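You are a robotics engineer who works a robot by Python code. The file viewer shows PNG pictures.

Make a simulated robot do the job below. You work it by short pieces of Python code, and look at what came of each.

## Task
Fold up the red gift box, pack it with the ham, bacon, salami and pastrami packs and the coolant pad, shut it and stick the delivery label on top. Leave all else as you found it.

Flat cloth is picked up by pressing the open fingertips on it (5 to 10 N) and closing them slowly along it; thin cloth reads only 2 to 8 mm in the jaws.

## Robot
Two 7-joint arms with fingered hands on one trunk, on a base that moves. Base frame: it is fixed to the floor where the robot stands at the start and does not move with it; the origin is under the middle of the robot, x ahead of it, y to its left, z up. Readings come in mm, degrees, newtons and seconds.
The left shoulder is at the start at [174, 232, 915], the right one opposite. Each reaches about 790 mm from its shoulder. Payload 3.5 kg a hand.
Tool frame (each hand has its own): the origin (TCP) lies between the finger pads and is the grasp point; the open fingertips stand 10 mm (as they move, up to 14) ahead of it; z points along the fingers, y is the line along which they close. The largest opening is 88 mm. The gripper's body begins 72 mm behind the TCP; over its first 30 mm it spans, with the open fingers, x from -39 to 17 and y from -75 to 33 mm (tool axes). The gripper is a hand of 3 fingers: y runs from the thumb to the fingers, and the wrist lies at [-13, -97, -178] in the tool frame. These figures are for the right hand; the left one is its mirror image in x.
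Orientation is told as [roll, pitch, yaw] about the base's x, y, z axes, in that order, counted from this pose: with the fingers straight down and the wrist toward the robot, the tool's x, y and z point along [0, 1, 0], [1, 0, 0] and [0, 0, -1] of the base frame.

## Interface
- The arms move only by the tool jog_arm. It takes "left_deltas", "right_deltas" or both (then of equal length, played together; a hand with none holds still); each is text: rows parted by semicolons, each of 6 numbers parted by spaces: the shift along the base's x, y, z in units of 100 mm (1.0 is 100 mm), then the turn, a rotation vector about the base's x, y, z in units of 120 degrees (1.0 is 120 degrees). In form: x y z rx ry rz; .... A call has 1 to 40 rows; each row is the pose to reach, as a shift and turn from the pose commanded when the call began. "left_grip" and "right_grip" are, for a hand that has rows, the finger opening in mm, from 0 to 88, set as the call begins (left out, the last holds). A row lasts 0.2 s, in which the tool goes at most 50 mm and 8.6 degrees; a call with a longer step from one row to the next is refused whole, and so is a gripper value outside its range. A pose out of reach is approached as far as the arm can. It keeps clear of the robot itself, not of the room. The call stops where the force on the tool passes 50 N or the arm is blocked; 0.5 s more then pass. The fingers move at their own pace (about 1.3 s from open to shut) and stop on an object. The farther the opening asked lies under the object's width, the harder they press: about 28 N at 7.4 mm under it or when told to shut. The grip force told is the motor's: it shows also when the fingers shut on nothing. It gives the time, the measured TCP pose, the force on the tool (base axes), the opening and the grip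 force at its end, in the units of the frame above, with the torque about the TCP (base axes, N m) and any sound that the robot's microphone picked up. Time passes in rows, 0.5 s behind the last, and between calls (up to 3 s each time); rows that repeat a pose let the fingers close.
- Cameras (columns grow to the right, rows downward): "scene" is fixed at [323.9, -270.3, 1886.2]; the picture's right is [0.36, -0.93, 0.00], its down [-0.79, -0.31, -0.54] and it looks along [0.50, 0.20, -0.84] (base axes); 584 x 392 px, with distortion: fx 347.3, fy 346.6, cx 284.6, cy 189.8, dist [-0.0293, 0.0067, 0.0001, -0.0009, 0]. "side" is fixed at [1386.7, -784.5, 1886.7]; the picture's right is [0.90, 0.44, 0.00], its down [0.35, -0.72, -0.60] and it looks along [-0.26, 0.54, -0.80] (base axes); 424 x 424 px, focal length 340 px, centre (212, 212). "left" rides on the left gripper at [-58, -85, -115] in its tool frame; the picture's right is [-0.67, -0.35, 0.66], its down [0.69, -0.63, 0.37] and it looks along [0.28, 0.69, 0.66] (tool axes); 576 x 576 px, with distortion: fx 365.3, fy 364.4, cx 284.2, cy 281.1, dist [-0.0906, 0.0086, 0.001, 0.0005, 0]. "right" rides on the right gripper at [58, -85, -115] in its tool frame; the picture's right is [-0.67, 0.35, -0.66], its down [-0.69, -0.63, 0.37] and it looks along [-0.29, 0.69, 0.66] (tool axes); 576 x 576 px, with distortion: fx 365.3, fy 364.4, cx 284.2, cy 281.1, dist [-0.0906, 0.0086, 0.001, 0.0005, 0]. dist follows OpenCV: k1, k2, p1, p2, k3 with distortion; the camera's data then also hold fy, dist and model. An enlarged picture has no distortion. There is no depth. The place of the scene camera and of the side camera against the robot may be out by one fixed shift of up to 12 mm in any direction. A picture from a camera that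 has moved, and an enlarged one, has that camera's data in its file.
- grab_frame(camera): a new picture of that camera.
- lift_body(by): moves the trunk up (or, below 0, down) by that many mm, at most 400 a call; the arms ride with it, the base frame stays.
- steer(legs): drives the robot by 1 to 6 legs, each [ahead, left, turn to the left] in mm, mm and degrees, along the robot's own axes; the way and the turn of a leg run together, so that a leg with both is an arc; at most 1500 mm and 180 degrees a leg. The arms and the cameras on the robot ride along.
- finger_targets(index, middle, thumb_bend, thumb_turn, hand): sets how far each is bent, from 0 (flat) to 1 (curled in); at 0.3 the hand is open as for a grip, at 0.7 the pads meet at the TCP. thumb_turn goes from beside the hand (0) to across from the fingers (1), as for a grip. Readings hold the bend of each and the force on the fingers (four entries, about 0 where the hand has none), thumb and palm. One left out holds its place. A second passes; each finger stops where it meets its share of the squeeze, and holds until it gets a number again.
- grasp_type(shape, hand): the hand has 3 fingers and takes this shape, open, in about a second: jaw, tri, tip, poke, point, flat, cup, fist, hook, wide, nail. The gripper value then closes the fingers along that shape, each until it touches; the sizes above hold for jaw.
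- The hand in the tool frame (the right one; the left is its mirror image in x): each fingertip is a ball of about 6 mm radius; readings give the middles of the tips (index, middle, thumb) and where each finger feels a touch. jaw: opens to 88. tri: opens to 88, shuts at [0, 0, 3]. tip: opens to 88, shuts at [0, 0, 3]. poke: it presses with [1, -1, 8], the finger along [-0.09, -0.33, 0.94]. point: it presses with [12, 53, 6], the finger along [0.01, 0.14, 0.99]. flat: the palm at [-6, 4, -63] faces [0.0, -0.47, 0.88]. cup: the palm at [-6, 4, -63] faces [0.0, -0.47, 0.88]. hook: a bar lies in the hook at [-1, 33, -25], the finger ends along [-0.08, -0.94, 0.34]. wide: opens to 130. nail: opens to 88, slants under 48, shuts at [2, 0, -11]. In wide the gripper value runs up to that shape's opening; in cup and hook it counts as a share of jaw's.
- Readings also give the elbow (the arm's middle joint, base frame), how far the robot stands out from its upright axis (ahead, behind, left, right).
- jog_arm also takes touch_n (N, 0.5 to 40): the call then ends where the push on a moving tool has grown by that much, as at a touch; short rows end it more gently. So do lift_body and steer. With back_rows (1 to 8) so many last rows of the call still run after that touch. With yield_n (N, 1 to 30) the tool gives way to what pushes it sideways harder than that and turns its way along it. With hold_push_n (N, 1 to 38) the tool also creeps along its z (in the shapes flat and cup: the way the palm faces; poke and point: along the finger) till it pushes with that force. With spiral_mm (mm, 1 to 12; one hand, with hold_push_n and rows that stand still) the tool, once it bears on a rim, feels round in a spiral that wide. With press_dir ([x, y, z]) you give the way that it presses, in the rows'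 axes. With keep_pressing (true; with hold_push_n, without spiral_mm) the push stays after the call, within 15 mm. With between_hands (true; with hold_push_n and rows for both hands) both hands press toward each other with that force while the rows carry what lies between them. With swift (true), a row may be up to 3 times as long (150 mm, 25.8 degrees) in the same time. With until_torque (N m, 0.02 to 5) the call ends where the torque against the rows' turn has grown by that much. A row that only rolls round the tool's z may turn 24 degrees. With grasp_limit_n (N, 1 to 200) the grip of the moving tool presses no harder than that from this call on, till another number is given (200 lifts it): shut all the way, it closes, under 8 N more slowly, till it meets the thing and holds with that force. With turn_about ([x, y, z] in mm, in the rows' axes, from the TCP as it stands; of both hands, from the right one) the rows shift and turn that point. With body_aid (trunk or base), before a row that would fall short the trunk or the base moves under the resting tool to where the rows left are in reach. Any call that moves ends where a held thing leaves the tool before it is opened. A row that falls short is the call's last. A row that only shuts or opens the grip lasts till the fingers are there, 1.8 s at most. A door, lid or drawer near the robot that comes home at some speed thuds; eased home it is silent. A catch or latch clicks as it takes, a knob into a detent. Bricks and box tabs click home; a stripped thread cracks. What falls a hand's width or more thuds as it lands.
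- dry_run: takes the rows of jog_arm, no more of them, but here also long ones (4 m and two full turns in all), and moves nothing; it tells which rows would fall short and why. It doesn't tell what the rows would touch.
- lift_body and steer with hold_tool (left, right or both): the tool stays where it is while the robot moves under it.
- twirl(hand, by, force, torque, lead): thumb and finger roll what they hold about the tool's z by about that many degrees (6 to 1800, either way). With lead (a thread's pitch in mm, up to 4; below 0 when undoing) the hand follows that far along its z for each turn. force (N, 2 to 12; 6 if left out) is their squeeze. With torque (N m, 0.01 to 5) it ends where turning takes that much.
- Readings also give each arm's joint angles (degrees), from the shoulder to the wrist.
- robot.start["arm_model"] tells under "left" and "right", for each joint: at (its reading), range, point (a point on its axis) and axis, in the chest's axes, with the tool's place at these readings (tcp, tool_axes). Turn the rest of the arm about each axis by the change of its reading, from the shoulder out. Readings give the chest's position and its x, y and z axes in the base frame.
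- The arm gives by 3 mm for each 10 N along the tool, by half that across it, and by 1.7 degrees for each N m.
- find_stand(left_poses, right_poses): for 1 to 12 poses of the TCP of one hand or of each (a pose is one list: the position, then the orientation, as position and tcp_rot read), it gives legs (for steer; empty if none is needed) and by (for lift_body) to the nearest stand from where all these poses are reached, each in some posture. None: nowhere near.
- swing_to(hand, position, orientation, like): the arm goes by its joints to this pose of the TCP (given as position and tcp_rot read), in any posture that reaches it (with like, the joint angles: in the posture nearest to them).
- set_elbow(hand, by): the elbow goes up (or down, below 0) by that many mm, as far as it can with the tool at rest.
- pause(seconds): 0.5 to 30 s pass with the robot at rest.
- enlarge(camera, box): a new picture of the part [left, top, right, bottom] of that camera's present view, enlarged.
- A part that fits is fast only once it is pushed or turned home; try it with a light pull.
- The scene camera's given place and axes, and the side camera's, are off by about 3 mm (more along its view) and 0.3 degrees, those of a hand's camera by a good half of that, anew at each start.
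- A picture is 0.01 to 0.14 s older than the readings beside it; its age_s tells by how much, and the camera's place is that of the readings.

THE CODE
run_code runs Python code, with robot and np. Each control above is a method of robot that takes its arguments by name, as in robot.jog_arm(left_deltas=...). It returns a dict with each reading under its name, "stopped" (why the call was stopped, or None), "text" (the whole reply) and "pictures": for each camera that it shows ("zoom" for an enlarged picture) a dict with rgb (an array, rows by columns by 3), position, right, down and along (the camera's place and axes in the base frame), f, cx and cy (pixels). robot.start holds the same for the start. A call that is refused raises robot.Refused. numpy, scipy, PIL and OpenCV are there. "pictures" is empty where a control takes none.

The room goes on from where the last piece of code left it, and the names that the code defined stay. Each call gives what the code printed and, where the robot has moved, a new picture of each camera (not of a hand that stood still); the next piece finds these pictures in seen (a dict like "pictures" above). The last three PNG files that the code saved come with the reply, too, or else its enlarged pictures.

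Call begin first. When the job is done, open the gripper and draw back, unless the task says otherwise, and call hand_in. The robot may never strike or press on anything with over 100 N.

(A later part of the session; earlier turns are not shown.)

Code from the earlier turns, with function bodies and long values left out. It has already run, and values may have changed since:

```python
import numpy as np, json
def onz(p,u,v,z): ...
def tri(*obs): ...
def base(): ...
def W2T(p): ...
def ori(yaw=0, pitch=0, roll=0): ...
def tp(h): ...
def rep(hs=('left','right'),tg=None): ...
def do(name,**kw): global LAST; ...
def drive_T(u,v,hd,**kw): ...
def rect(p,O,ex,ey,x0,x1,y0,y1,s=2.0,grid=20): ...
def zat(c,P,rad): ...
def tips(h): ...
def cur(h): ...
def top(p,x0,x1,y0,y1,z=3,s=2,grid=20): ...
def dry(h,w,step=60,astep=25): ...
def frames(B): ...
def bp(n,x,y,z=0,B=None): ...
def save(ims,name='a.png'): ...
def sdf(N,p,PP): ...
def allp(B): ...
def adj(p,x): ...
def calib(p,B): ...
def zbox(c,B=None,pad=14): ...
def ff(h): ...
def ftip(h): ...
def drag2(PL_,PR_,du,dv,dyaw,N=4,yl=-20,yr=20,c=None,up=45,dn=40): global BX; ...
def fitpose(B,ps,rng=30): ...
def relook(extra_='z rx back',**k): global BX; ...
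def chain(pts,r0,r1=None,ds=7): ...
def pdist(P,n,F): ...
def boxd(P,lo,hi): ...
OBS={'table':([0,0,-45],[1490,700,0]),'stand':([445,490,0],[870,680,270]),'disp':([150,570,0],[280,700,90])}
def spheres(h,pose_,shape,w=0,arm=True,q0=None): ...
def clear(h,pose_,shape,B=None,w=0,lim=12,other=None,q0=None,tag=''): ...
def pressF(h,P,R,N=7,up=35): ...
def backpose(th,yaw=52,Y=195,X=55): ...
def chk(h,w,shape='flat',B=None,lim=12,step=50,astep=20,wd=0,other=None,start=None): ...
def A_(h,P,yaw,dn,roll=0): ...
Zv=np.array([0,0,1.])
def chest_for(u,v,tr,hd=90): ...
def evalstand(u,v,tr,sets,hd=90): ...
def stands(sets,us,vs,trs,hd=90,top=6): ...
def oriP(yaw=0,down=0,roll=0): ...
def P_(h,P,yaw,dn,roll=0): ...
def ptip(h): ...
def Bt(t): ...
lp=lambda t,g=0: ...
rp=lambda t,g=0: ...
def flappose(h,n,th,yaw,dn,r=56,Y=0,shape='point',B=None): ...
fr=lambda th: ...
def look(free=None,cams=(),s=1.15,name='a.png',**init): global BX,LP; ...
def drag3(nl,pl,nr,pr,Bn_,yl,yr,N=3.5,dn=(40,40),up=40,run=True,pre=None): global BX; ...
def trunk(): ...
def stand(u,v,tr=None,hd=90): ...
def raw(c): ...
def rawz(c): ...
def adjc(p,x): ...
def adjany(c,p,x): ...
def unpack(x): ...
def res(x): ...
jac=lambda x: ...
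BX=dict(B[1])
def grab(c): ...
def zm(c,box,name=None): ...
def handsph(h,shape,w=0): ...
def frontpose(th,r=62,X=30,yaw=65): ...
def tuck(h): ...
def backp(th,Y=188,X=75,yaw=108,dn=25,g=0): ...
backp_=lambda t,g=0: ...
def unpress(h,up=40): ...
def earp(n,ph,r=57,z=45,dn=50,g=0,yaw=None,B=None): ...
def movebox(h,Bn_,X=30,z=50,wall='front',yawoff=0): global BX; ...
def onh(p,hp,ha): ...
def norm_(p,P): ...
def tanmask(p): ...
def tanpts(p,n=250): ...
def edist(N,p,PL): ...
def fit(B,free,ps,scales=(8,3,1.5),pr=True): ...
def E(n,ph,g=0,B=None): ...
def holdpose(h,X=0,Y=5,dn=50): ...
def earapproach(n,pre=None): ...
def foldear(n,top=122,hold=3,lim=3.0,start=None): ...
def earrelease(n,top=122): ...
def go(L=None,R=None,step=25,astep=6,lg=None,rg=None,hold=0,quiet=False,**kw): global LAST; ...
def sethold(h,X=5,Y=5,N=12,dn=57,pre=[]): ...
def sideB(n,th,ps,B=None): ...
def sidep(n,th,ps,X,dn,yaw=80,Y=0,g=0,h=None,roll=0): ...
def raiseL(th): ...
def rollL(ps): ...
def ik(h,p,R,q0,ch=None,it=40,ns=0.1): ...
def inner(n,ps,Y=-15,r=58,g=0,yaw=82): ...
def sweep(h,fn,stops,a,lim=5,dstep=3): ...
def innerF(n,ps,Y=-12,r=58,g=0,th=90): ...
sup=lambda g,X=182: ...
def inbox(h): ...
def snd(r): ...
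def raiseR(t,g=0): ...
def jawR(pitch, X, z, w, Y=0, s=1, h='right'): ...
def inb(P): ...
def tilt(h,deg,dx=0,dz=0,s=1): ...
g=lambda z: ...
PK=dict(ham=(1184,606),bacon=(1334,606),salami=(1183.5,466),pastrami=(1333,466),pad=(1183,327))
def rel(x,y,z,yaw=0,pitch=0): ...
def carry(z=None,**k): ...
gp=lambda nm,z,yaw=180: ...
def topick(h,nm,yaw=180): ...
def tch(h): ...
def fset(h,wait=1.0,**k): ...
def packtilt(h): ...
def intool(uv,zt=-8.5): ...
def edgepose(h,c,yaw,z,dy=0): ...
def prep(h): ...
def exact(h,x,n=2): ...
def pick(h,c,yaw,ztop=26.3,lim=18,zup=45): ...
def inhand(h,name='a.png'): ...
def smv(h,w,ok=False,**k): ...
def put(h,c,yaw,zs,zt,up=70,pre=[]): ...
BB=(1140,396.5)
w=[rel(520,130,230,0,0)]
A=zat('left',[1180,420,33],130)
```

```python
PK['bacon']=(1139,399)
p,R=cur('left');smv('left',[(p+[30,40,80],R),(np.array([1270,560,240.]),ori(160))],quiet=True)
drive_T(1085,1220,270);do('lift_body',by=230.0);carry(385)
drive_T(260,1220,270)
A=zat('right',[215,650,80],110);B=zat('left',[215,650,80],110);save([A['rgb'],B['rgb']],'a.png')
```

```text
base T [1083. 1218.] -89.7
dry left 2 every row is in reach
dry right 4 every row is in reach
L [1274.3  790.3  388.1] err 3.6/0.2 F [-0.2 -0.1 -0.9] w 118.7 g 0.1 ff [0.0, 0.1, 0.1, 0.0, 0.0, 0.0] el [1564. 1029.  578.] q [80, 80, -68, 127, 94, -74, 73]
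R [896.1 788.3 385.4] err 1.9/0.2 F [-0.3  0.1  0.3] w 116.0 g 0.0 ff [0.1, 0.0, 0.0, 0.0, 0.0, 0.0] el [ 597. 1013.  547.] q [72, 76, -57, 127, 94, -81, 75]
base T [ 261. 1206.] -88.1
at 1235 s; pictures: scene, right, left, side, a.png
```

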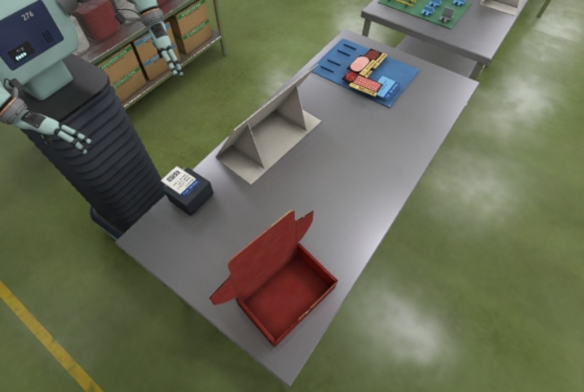

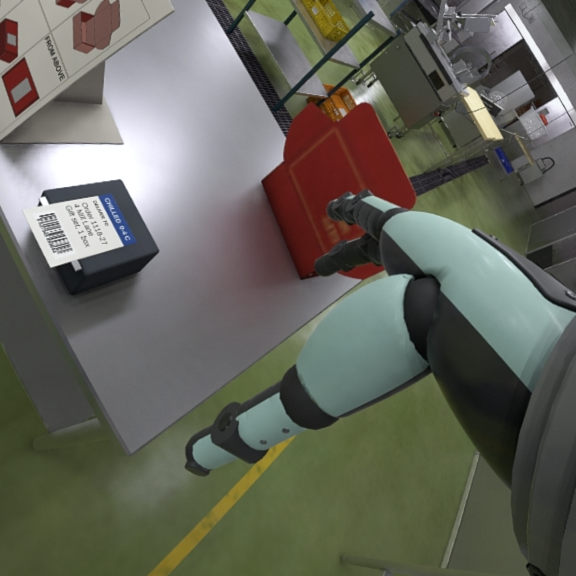

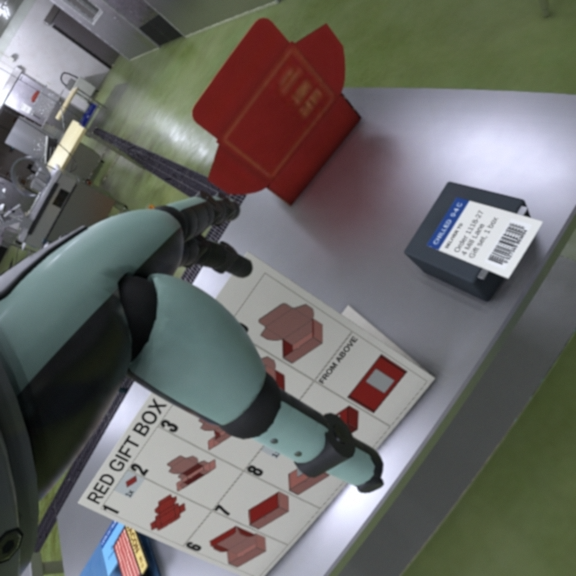

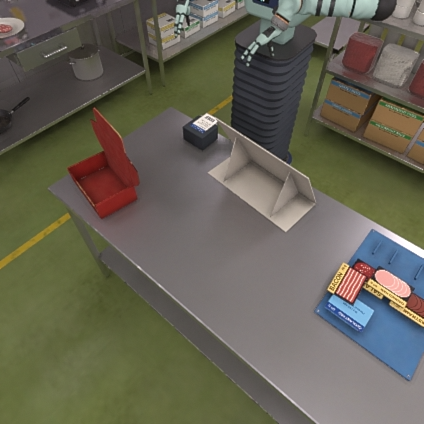

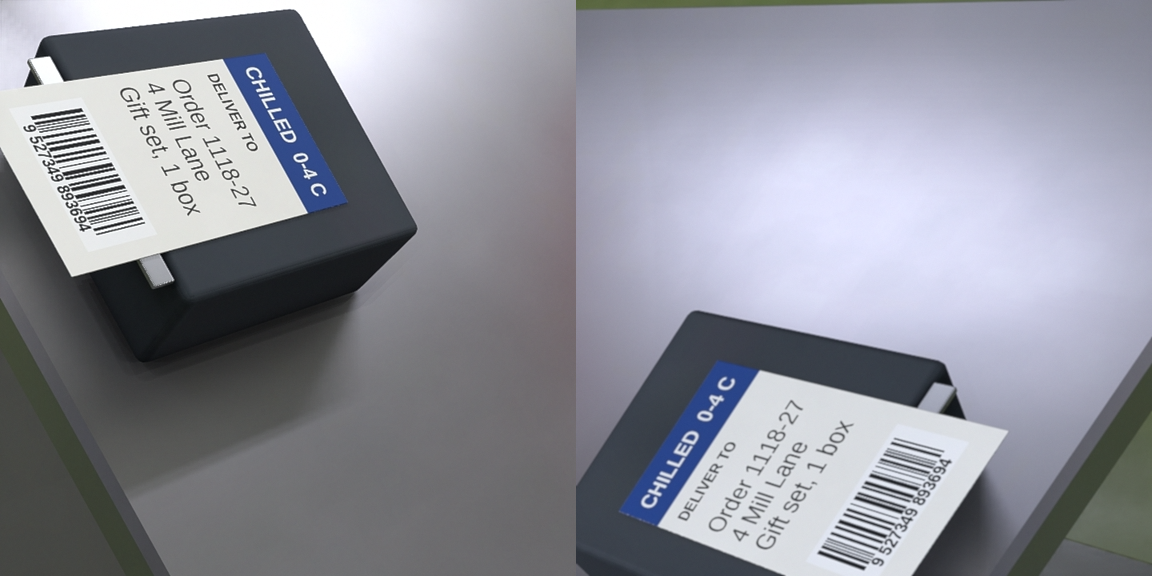

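```python
GR=grab('right');GL=grab('left')
B=zat('left',[260,660,80],110)
print('far-left',tri((A,267,53),(GL,426,244)),'far-right',tri((A,348,203),(GL,457,198)),'near',tri((A,74,276),(GL,543,221)))
save([top(A,170,330,590,740,z=84,s=3),top(B,170,330,590,740,z=84,s=3)],'a.png')
Z=zm('left',[220,280,440,500]);Z2=zm('left',[180,10,380,210]);save([Z['rgb'],Z2['rgb']],'b.png')
```

```text
far-left (array([322.7, 608.3,  76.7]), [0.1, 0.1]) far-right (array([247.6, 608.7,  73.9]), [0.7, 0.7]) near (array([247.9, 722.5,  76.1]), [0.2, 0.2])
at 1235 s; pictures: a.png, b.png
```

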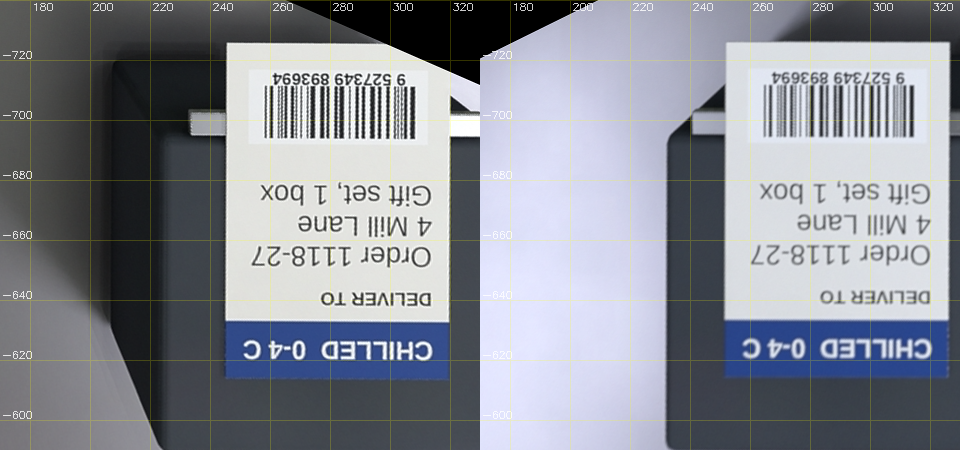

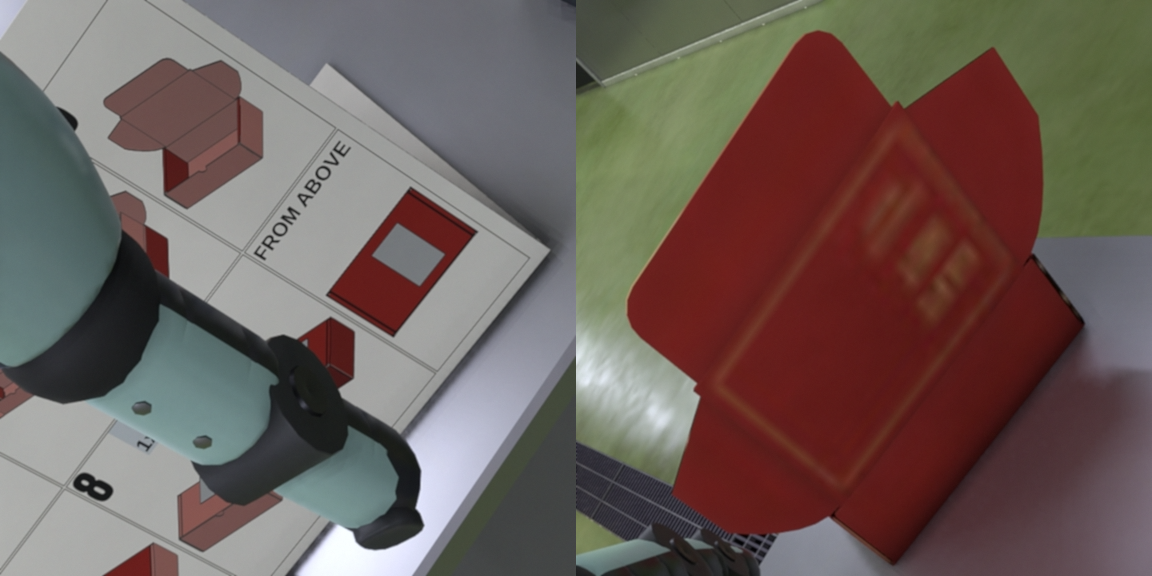

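```python
LAB=dict(u=285.2,v0=608.5,v1=722.5,z=76.0)
OBS['disp']=([228,585,0],[342,699,77])
drive_T(-450,1210,270);drive_T(-450,400,270);drive_T(-450,-500,270);drive_T(-450,-500,0);drive_T(-450,-500,90)
drive_T(400,-480,90);drive_T(1100,-450,90)
```

```text
base T [-468. 1209.] -89.8
base T [-454.  407.] -90.0
base T [-439. -507.] -88.8
base T [-455. -502.] 3.2
base T [-448. -498.] 92.6
base T [ 407. -502.] 88.1
base T [1120. -441.] 89.9
at 1267 s; pictures: scene, right, left, side
```

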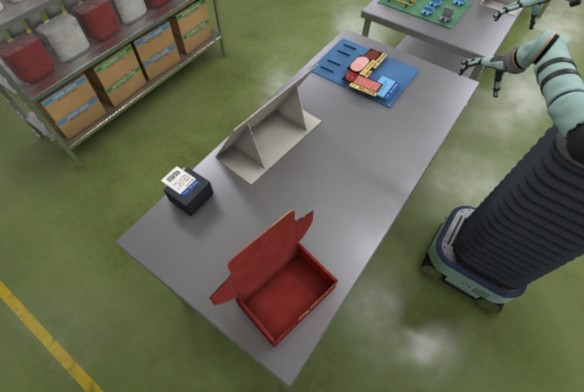

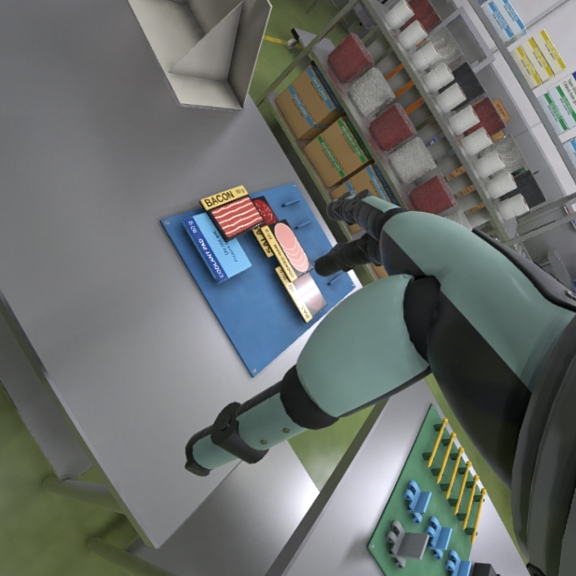

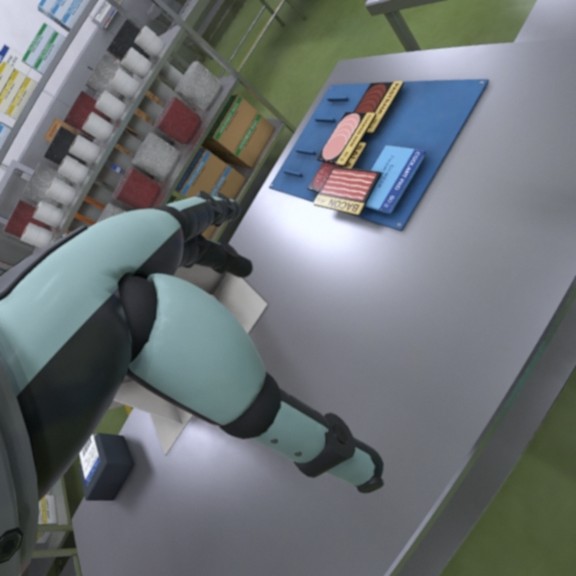

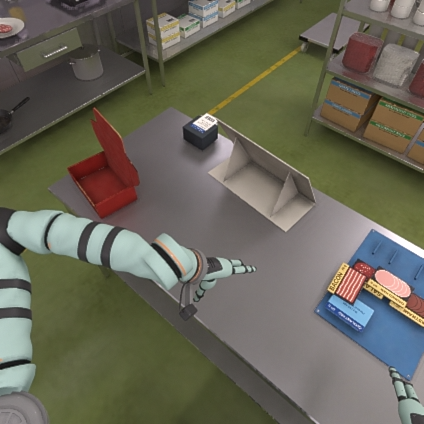

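```python
look('u v yaw back')
for nm,yw in (('ham',0),('bacon',-90+3.3),('salami',0),('pastrami',0),('pad',0)):
    print(nm);u0=PK[nm][0]
    stands([('left',[edgepose('left',PK[nm],yw,110),edgepose('left',PK[nm],yw,20)])],[u0+60,u0+140,u0+220,u0+300],[-310,-360,-420],[40,90,140,190],top=3)
c=bp('base',0,-3,0)[:2];yb=BX['yaw']-360
print('box');stands([('left',[edgepose('left',c,yb,130),edgepose('left',c,yb,10)])],[250,330,410],[-360,-420,-480],[140,190,240,290],top=5)
```

```text
fit {'u': 196.6, 'v': 151.4, 'yaw': 348.4, 'back': 89.0} med 0.86
ham
((1473, -310, 40), [(40, 93)])
((1393, -310, 40), [(38, 95)])
((1553, -310, 40), [(36, 91)])
bacon
((1279, -310, 40), [(10, 99)])
((1199, -310, 40), [(5, 99)])
((1359, -310, 40), [(-6, 99)])
salami
((1403.5, -310, 40), [(47, 94)])
((1323.5, -310, 40), [(45, 96)])
((1403.5, -310, 90), [(43, 85)])
pastrami
((1553, -310, 40), [(47, 94)])
((1473, -310, 40), [(45, 96)])
((1553, -310, 90), [(43, 85)])
pad
((1483, -360, 140), [(60, 77)])
((1323, -360, 140), [(59, 86)])
((1243, -360, 140), [(58, 88)])
box
((250, -480, 190), [(54, 79)])
((330, -480, 240), [(56, 67)])
((250, -480, 240), [(51, 69)])
((250, -420, 290), [(50, 68)])
((250, -480, 140), [(49, 87)])
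at 1267 s; pictures: a.png
```

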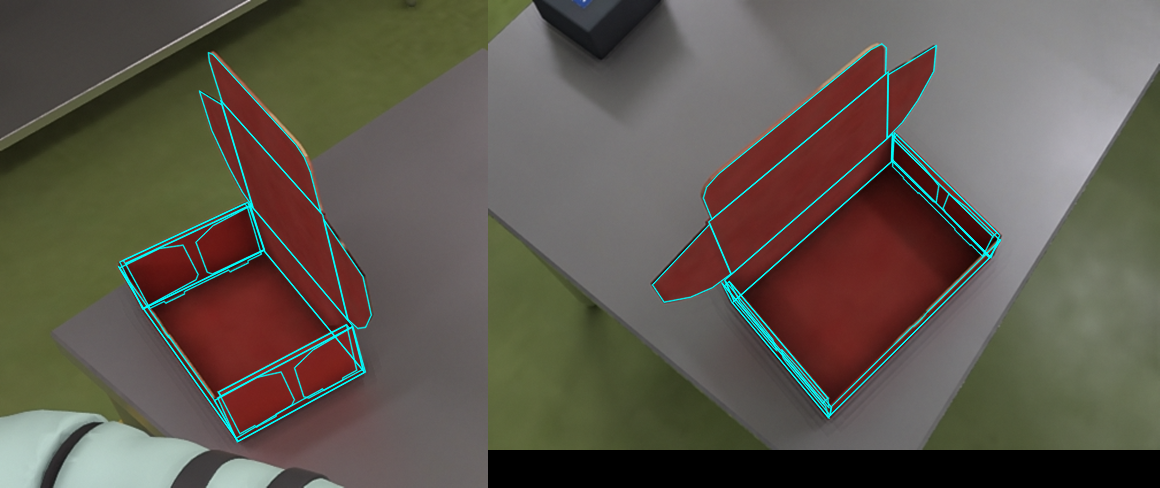

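```python
S=grab('scene');print(onz(S,487,59,0).round(),onz(S,363,11,0).round())
for hd,v_ in ((90,-310),(75,-345),(60,-385)):
    stands([('left',[edgepose('left',PK['bacon'],-86.7,110),edgepose('left',PK['bacon'],-86.7,26)])],[1100,1170,1240,1310],[v_],[40,90],hd=hd,top=2)
drive_T(1320,-450,90)
w=[rel(440,-190,520,15,25)];w2=[rel(560,120,440,0,0)]
if dry('right',w) and dry('left',w2): go(R=w,L=w2)
do('lift_body',by=float(70-trunk()));rep()
drive_T(1330,-315,90);rep()
prep('left')
```

```text
[1698.   21.    0.] [1712.  714.    0.]
((1240, -310, 40), [(10, 99)])
((1310, -310, 40), [(7, 99)])
((1170, -345, 40), [(22, 99)])
((1240, -345, 90), [(21, 99)])
((1100, -385, 40), [(24, 99)])
((1170, -385, 90), [(23, 99)])
base T [1320. -459.] 89.6
dry right 3 every row is in reach
dry left 3 every row is in reach
L [1202.1   99.7  437.8] err 3.6/0.1 F [-0.8  0.4  0.3] w 118.7 g 0.1 ff [0.0, 0.0, 0.1, 0.0, 0.1, 0.1] el [ 952. -159.  592.] q [95, 53, -74, 94, 98, -90, 91]
R [1511.4  -21.6  521.6] err 2.7/0.2 F [ 0.8 -0.1  0.8] w 116.0 g 0.1 ff [0.0, 0.0, 0.0, 0.0, 0.1, 0.0] el [1821. -297.  585.] q [77, 86, -46, 136, 85, -78, 86]
   ! lift_body None ['the right hand was carried 52.0 mm aside']
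L [1202.7  101.1  117.5]  F [-0.2 -0.3 -0.1] w 118.7 g 0.1 ff [0.1, 0.0, 0.0, 0.0, 0.0, 0.0] el [913. -80. 260.] q [123, 69, -71, 119, 111, -105, 111]
R [1512.    32.   103.3]  F [ 0.3 -0.5  0. ] w 115.9 g 0.1 ff [0.0, 0.0, 0.0, 0.0, 0.1, 0.0] el [1828. -189.  183.] q [74, 91, -22, 144, 97, -89, 92]
   ! None ['the right hand was carried 52.0 mm aside']
base T [1332. -310.] 89.7
L [1212.4  247.1  116. ]  F [-0.3 -0.5  0.2] w 118.7 g 0.0 ff [0.0, 0.0, 0.0, 0.0, 0.0, 0.0] el [926.  67. 263.] q [122, 69, -71, 119, 110, -105, 111]
R [1519.8  176.3  102.5]  F [-0.1 -0.7  0.7] w 116.0 g 0.1 ff [0.1, 0.0, 0.1, 0.1, 0.0, 0.0] el [1841.  -46.  185.] q [74, 91, -21, 144, 97, -89, 92]
left [0.0, 0.19, 0.33, 0.99] [[-10.6, 80.6, -20.6], [8.2, 66.0, -0.4], [-1.0, -46.9, 2.4]] [0.0, 0.0, 0.0, 0.0, 0.0, 0.1] []
at 1284 s; pictures: scene, right, left, side
```

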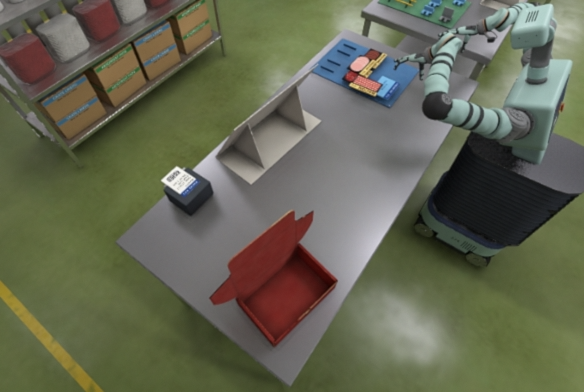

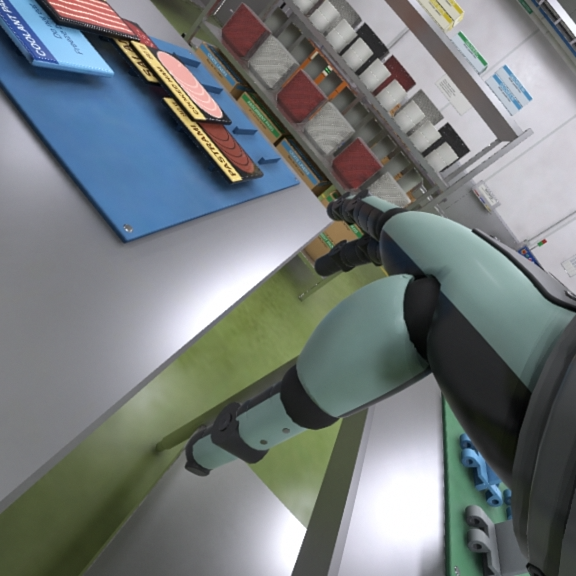

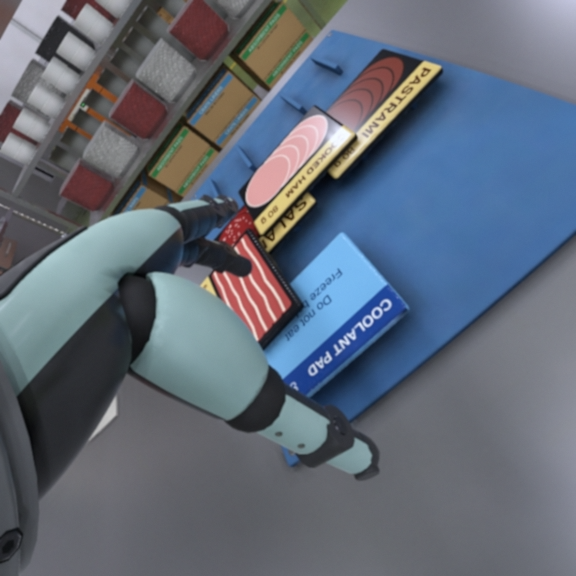

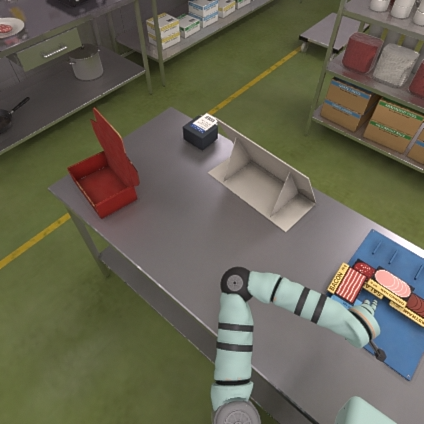

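```python
w=[(np.array([1540,230,230.]),ori(10,25))]
if dry('right',w): smv('right',w)
smv('left',edgepose('left',(1253,430),0,120),step=20)
A=zat('left',[1253,481,33],95);B=zat('right',[1253,481,33],110)
save([top(A,1170,1340,410,550,z=33.8,s=3),top(B,1170,1340,410,550,z=33.8,s=3)],'b.png')
```

```text
dry right 3 every row is in reach
R [1539.   228.   229.3] err 2.4/0.1 F [ 0.9 -0.2 -0.5] w 116.0 g 0.0 ff [0.0, 0.0, 0.0, 0.0, 0.0, 0.0] el [1819.  -15.  212.] q [94, 87, -24, 129, 103, -101, 88]
L [1253.9  413.9  124.3] err 2.3/0.5 F [ 0.   0.6 -0.5] w 115.8 g 0.1 ff [0.0, 0.0, 0.0, 0.1, 0.1, 0.0] el [1029.  126.  226.] q [119, 45, -66, 69, 100, -96, 74]
at 1288 s; pictures: scene, right, left, side, b.png
```

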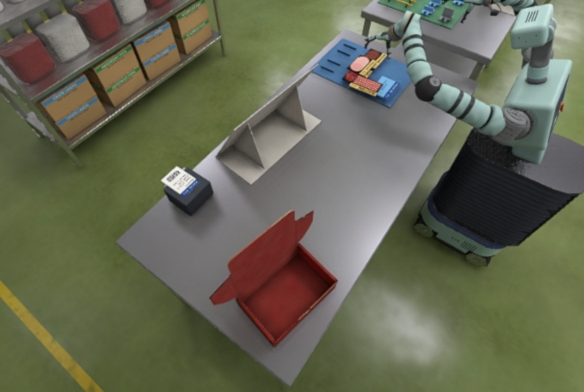

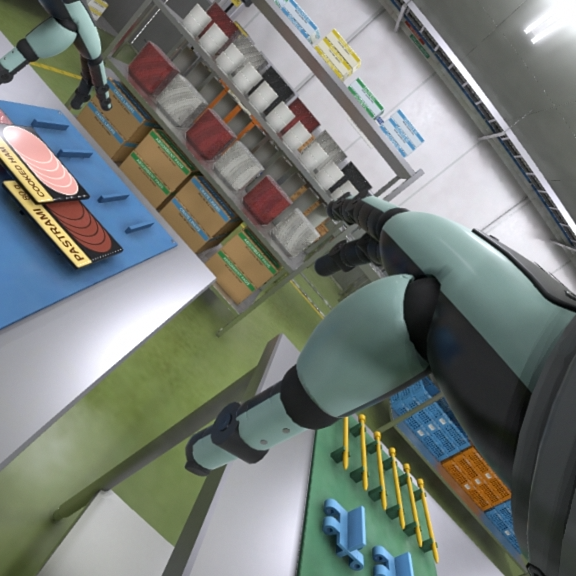

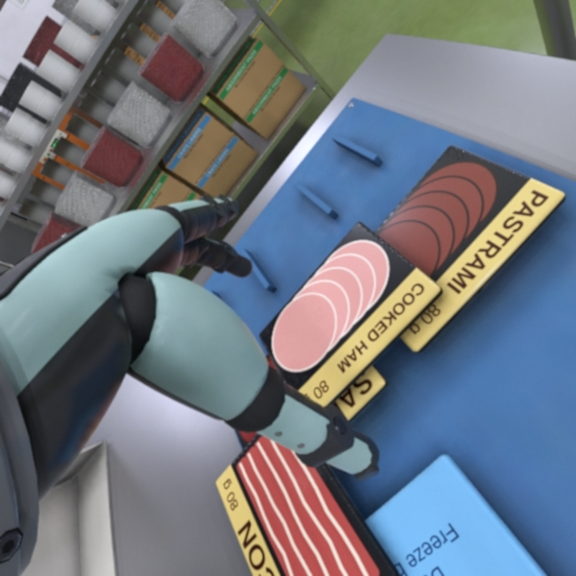

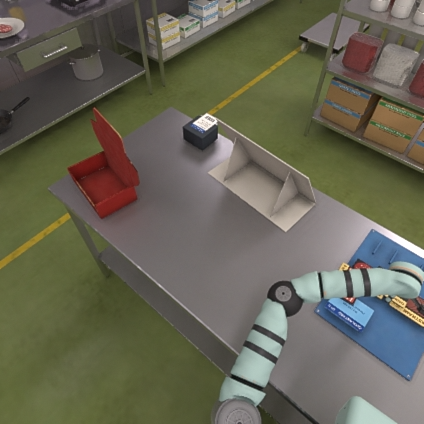

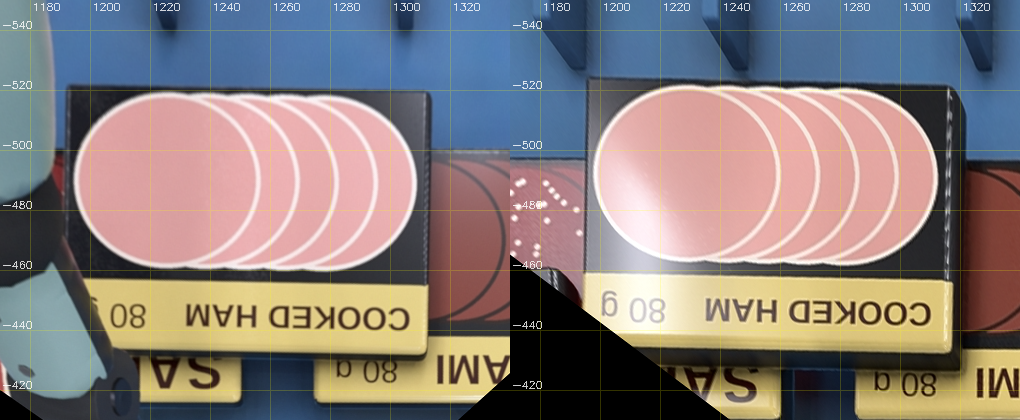

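```python
pick('left',(1254.3,479),-1.2,ztop=32.6,lim=14,zup=45);inhand('left')
```

```text
dry left 3 every row is in reach
pos err [-0.2 -0.4 -0.1]
left [0.0, 0.17, 0.03, 1.0] [[-10.6, 80.6, -20.6], [7.6, 69.2, -3.3], [-0.9, -29.3, 4.7]] [0.1, 6.9, 0.1, 0.0, 7.1, 0.0] ['left_touch: [-, [8.5, 65.0, -7.1], [-1.5, -24.7, -4.0]]']
L [1256.7  466.7   71.5] err 1.9/0.3 F [-0.  -0.3 -1.8] w 97.9 g 6.5 ff [0.0, 7.0, 0.1, 0.0, 7.1, 0.1] el [1067.  137.  196.] q [116, 36, -66, 51, 94, -85, 60]
['left_touch: [-, [8.6, 64.9, -6.5], [-0.9, -25.6, -3.9]]']
at 1298 s; pictures: scene, left, side, a.png
```

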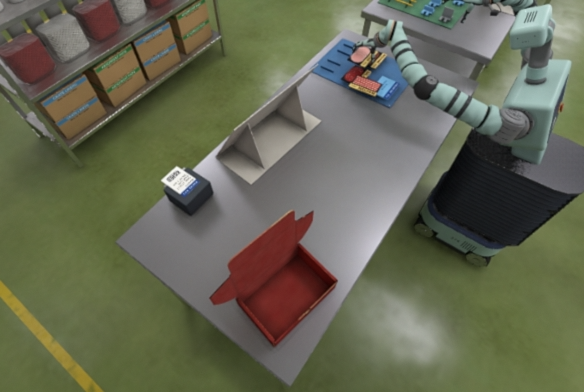

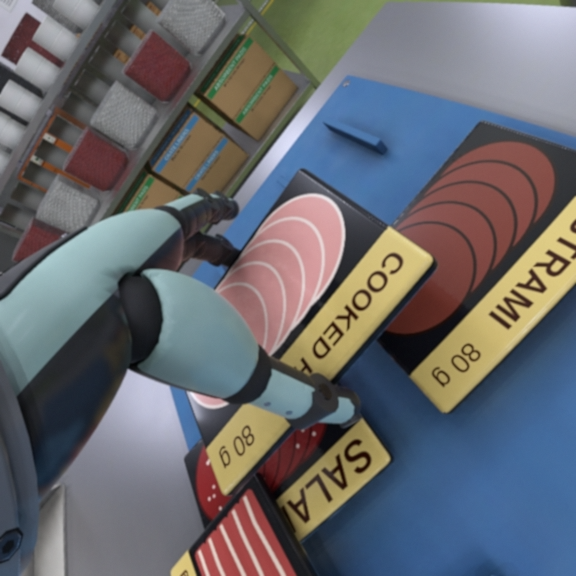

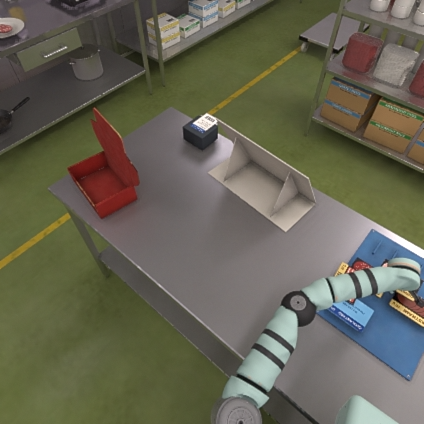

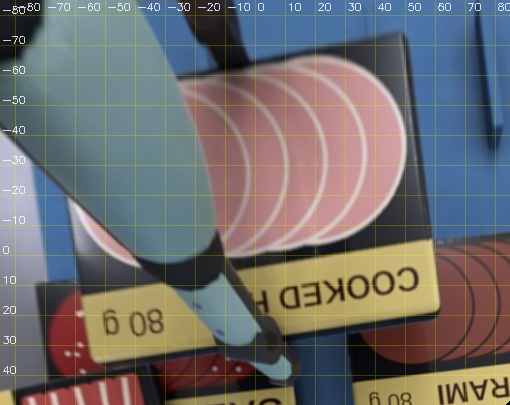

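```python
def boxc(X,Y): return bp('base',X,Y,0)[:2]
print(trunk());stands([('left',[edgepose('left',boxc(0,-25),yb,115),edgepose('left',boxc(0,-5),yb,10)])],[250,330,410],[-480,-540,-600],[70],top=4)
drive_T(1330,-520,90);rep(['left']);print(tch('left'))
```

```text
70.0
((330, -600, 70), [(60, 88)])
((410, -600, 70), [(60, 86)])
((250, -540, 70), [(54, 93)])
((250, -600, 70), [(54, 89)])
base T [1327. -519.] 89.9
L [1254.6  261.1   71.6]  F [ 0.5  0.4 -1.2] w 97.9 g 6.9 ff [0.1, 7.0, 0.0, 0.0, 7.0, 0.1] el [1067.  -67.  197.] q [116, 36, -66, 52, 94, -84, 60]
['left_touch: [-, [8.6, 65.1, -7.2], [-1.2, -24.8, -3.4]]']
at 1301 s; pictures: scene, right, left, side
```

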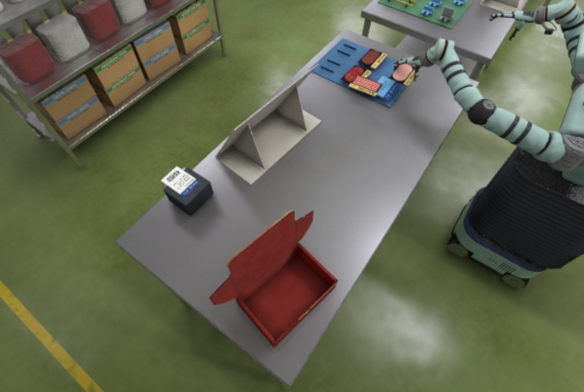

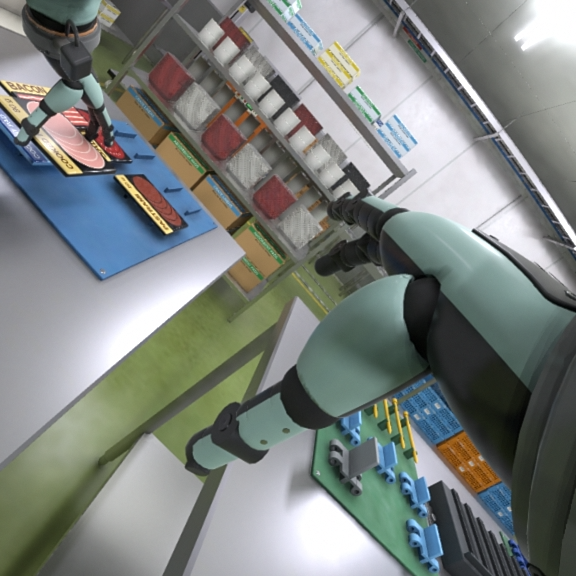

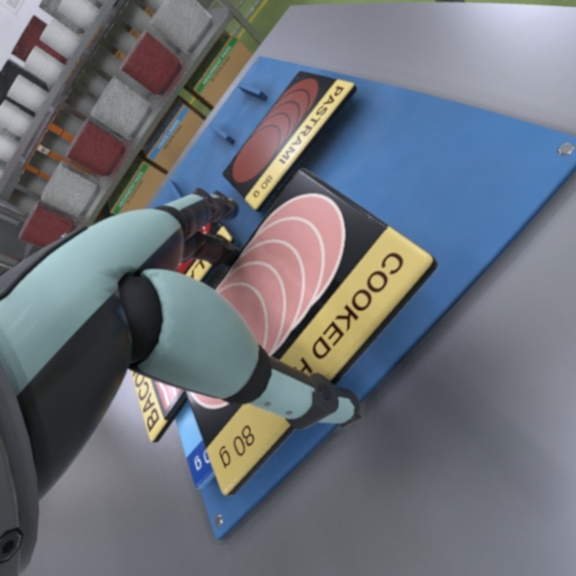

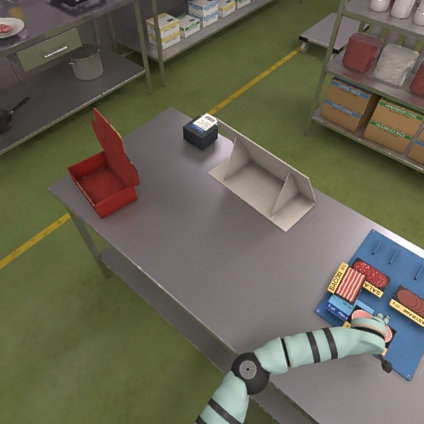

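```python
def tobox(h='left',zl=72):
    b=base();c=W2T([b[0],b[1],0])
    smv(h,edgepose(h,(c[0]-110,c[1]+680),yb,zl),step=12,astep=4,quiet=True)
    drive_T(c[0],-560,90);drive_T(680,-560,90)
    b=base();c=W2T([b[0],b[1],0]);tgt=boxc(0,-25)
    smv(h,edgepose(h,(tgt[0]+c[0]-320,tgt[1]-40+ (c[1]+560)),yb,120),step=12,astep=4,quiet=True)
    drive_T(320,-560,90);rep([h]);print(tch(h))
tobox()
inhand('left');look('u v yaw back',name='c.png')
```

```text
base T [1324. -555.] 89.9
base T [ 678. -562.] 89.8
base T [ 322. -564.] 89.9
L [190.   71.  119.2]  F [-1.4  0.6 -1.5] w 97.9 g 7.4 ff [0.0, 7.0, 0.0, 0.1, 7.1, 0.0] el [ -81. -172.  223.] q [113, 66, -62, 100, 108, -94, 72]
['left_touch: [-, [7.8, 64.4, -7.1], [-0.4, -25.3, -2.8]]']
fit {'u': 196.4, 'v': 151.9, 'yaw': 348.4, 'back': 89.0} med 1.12
at 1313 s; pictures: scene, right, left, side, a.png, c.png
```

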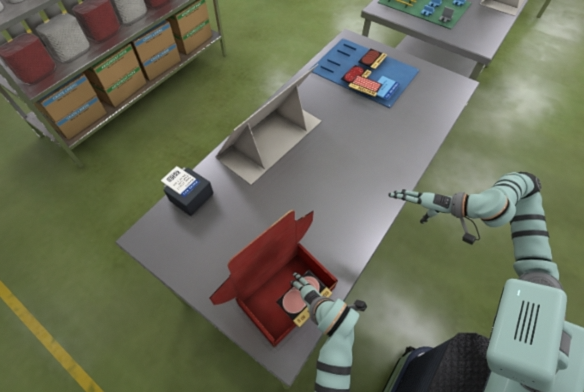

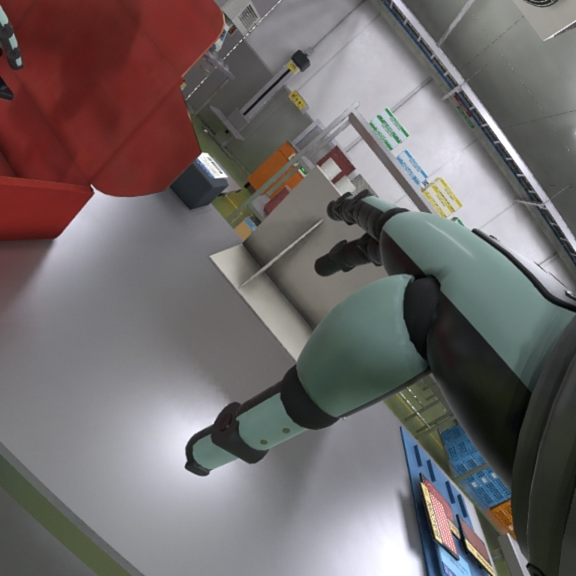

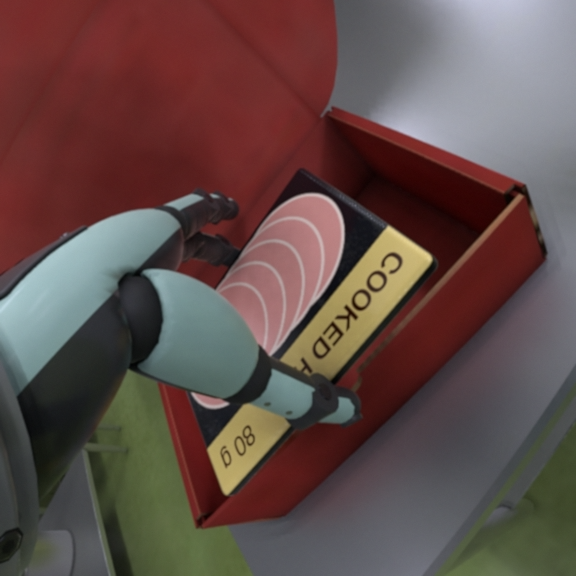

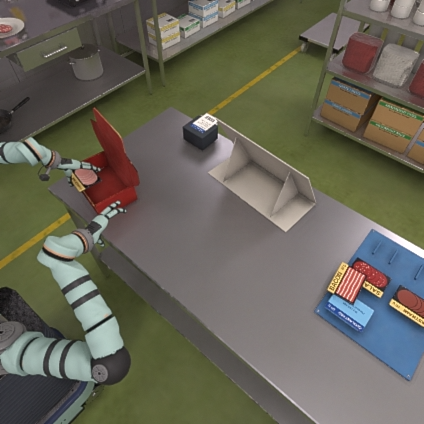

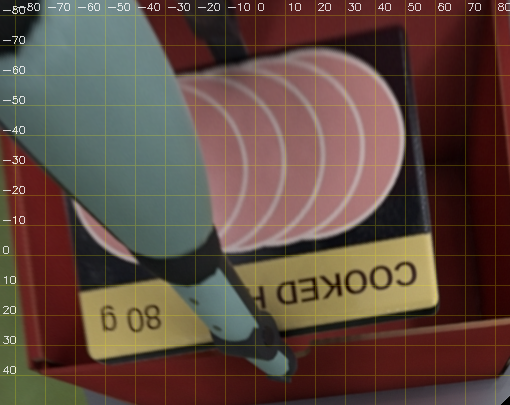

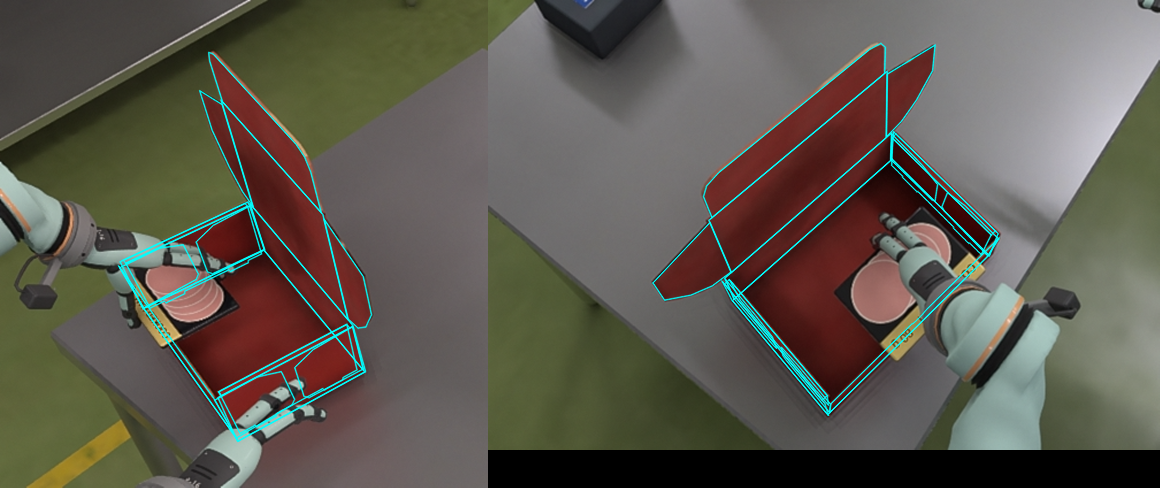

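```python
def putbox(h,X,Y,dyaw,zs,tb=0.37):
    c=boxc(X,Y);yaw=BX['yaw']-360+dyaw;e=lambda zz:edgepose(h,c,yaw,zz)
    if not dry(h,[e(118),e(zs-3)]): raise Exception('reach')
    smv(h,e(116),step=10,astep=4,quiet=True);exact(h,e(116),1)
    r=smv(h,e(zs+10),step=8,quiet=True,touch_n=3)
    r=smv(h,e(zs-2),ok=True,step=3,hold=1,touch_n=2.0);print(tch(h),inb(tips(h)).round(1))
    if r['stopped']: smv(h,(tp(h)[0]+Zv*1.0,None),hold=1,quiet=True)
    fset(h,thumb_bend=tb,wait=1.5)
    p,R=cur(h);smv(h,[(p+ori(yaw)[:,1]*3,R)],hold=1,quiet=True);print(ff(h));smv(h,[(np.array([*(p+ori(yaw)[:,1]*3)[:2],100]),R),edgepose(h,boxc(0,-45),yaw,135)],step=10,quiet=True)
def boxview(h,z,name='b.png'):
    Rb,t=frames(BX)['base'];ims=[rect(p_,t+Zv*(z-1.5),Rb[:,0],-Rb[:,1],-130,130,-90,90,s=2.2,grid=20) for p_ in (grab(h),zbox('scene'))];save(ims,name)
putbox('left',0,-6,-1.8,12);boxview('left',10)
```

```text
dry left 3 every row is in reach
L [192.8 130.6  12.7] err 0.9/0.4 F [0.4 1.2 0.7] w 97.9 g 7.5 ff [0.0, 7.0, 0.0, 0.0, 7.8, 0.0] el [ -64. -150.  157.] q [100, 58, -62, 90, 92, -80, 60]
['left_touch: [-, [8.2, 64.8, -7.7], [-0.9, -24.3, -2.2]]'] [[ 22.3  57.   32.6]
 [  2.7  48.1  15.4]
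 [ -2.4 -50.7   8.3]]
left [0.0, 0.19, 0.33, 0.98] [[-10.6, 80.6, -20.6], [9.0, 66.6, -0.2], [-2.7, -41.4, 3.6]] [0.1, 0.0, 0.1, 0.0, 0.0, 0.0] []
[0.1, 0.1, 0.0, 0.0, 0.1, 0.0]
at 1327 s; pictures: scene, right, left, side, b.png
```

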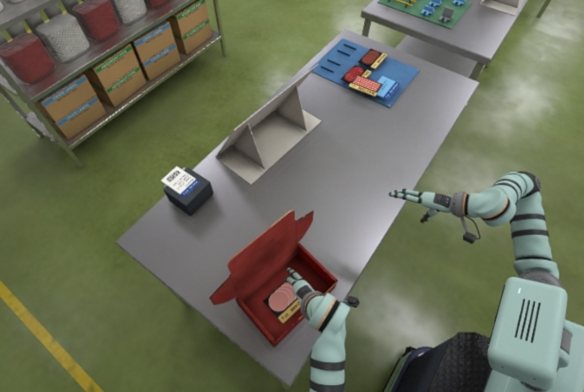

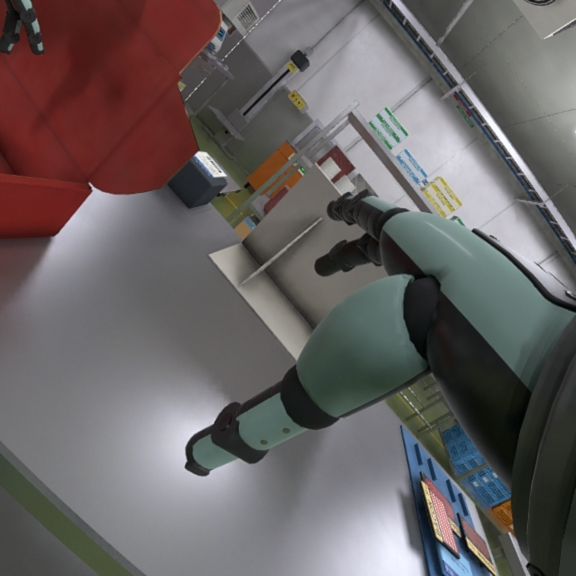

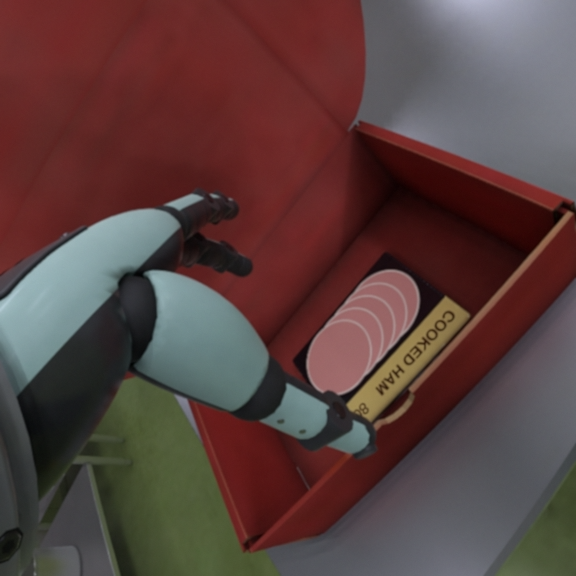

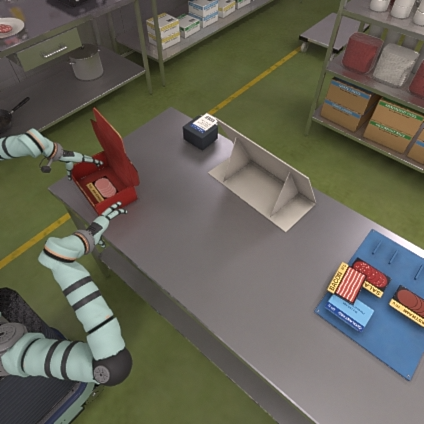

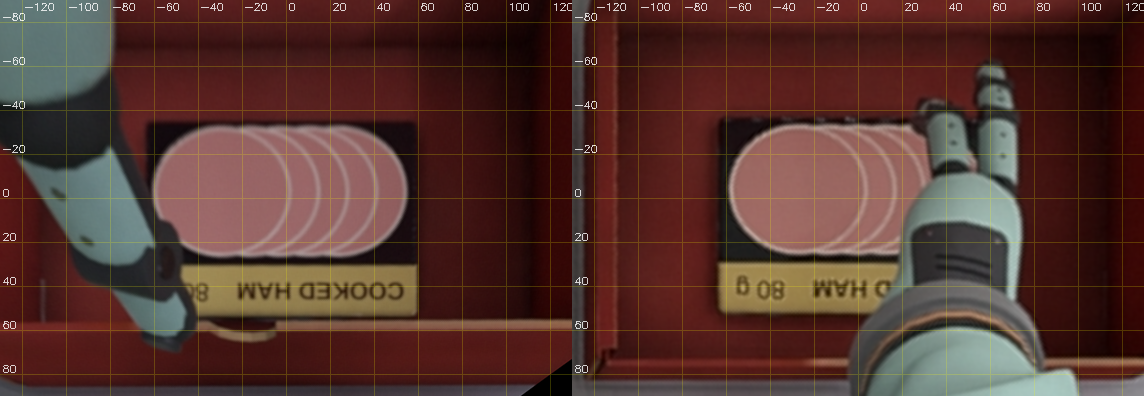

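```python
drive_T(1200,-560,90)
w=[edgepose('left',(1100,190),-50,125)]
if dry('left',w): smv('left',w,quiet=True)
drive_T(1200,-470,75);drive_T(1200,-348,75);rep()
prep('left')
w=[edgepose('left',(1120,380),-86.7,125)]
if dry('left',w+[edgepose('left',PK['bacon'],-86.7,25)]): smv('left',w)
A=zat('left',[1139,399,33],95)
save([top(A,1070,1210,320,480,z=32.6,s=3),top(zm('side',[315,225,424,385]),1070,1210,320,480,z=32.6,s=3)],'b.png')
```

```text
base T [1179. -553.] 90.5
dry left 2 every row is in reach
base T [1200. -468.] 75.8
base T [1201. -342.] 74.7
L [1311.5  380.1  129. ]  F [-0.8  0.4 -0.1] w 109.3 g 0.1 ff [0.0, 0.1, 0.1, 0.0, 0.1, 0.0] el [1044.  153.  198.] q [114, 40, -49, 48, 120, -97, 6]
R [1544.8  117.6  226.9]  F [ 1.  -0.6  0.4] w 115.9 g 0.0 ff [0.0, 0.1, 0.0, 0.0, 0.0, 0.1] el [1753. -187.  211.] q [95, 87, -24, 129, 103, -101, 88]
left [0.0, 0.19, 0.33, 0.99] [[-10.8, 81.1, -20.2], [9.5, 66.0, 0.1], [0.3, -48.5, 2.0]] [0.1, 0.0, 0.1, 0.0, 0.1, 0.0] []
dry left 6 every row is in reach
L [1105.3  378.2  127. ] err 1.5/0.3 F [ 0.3 -0.2  0. ] w 116.1 g 0.0 ff [0.0, 0.0, 0.0, 0.0, 0.0, 0.0] el [925. 146. 187.] q [103, 60, -38, 51, 148, -124, -13]
at 1346 s; pictures: scene, right, left, side, b.png
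```

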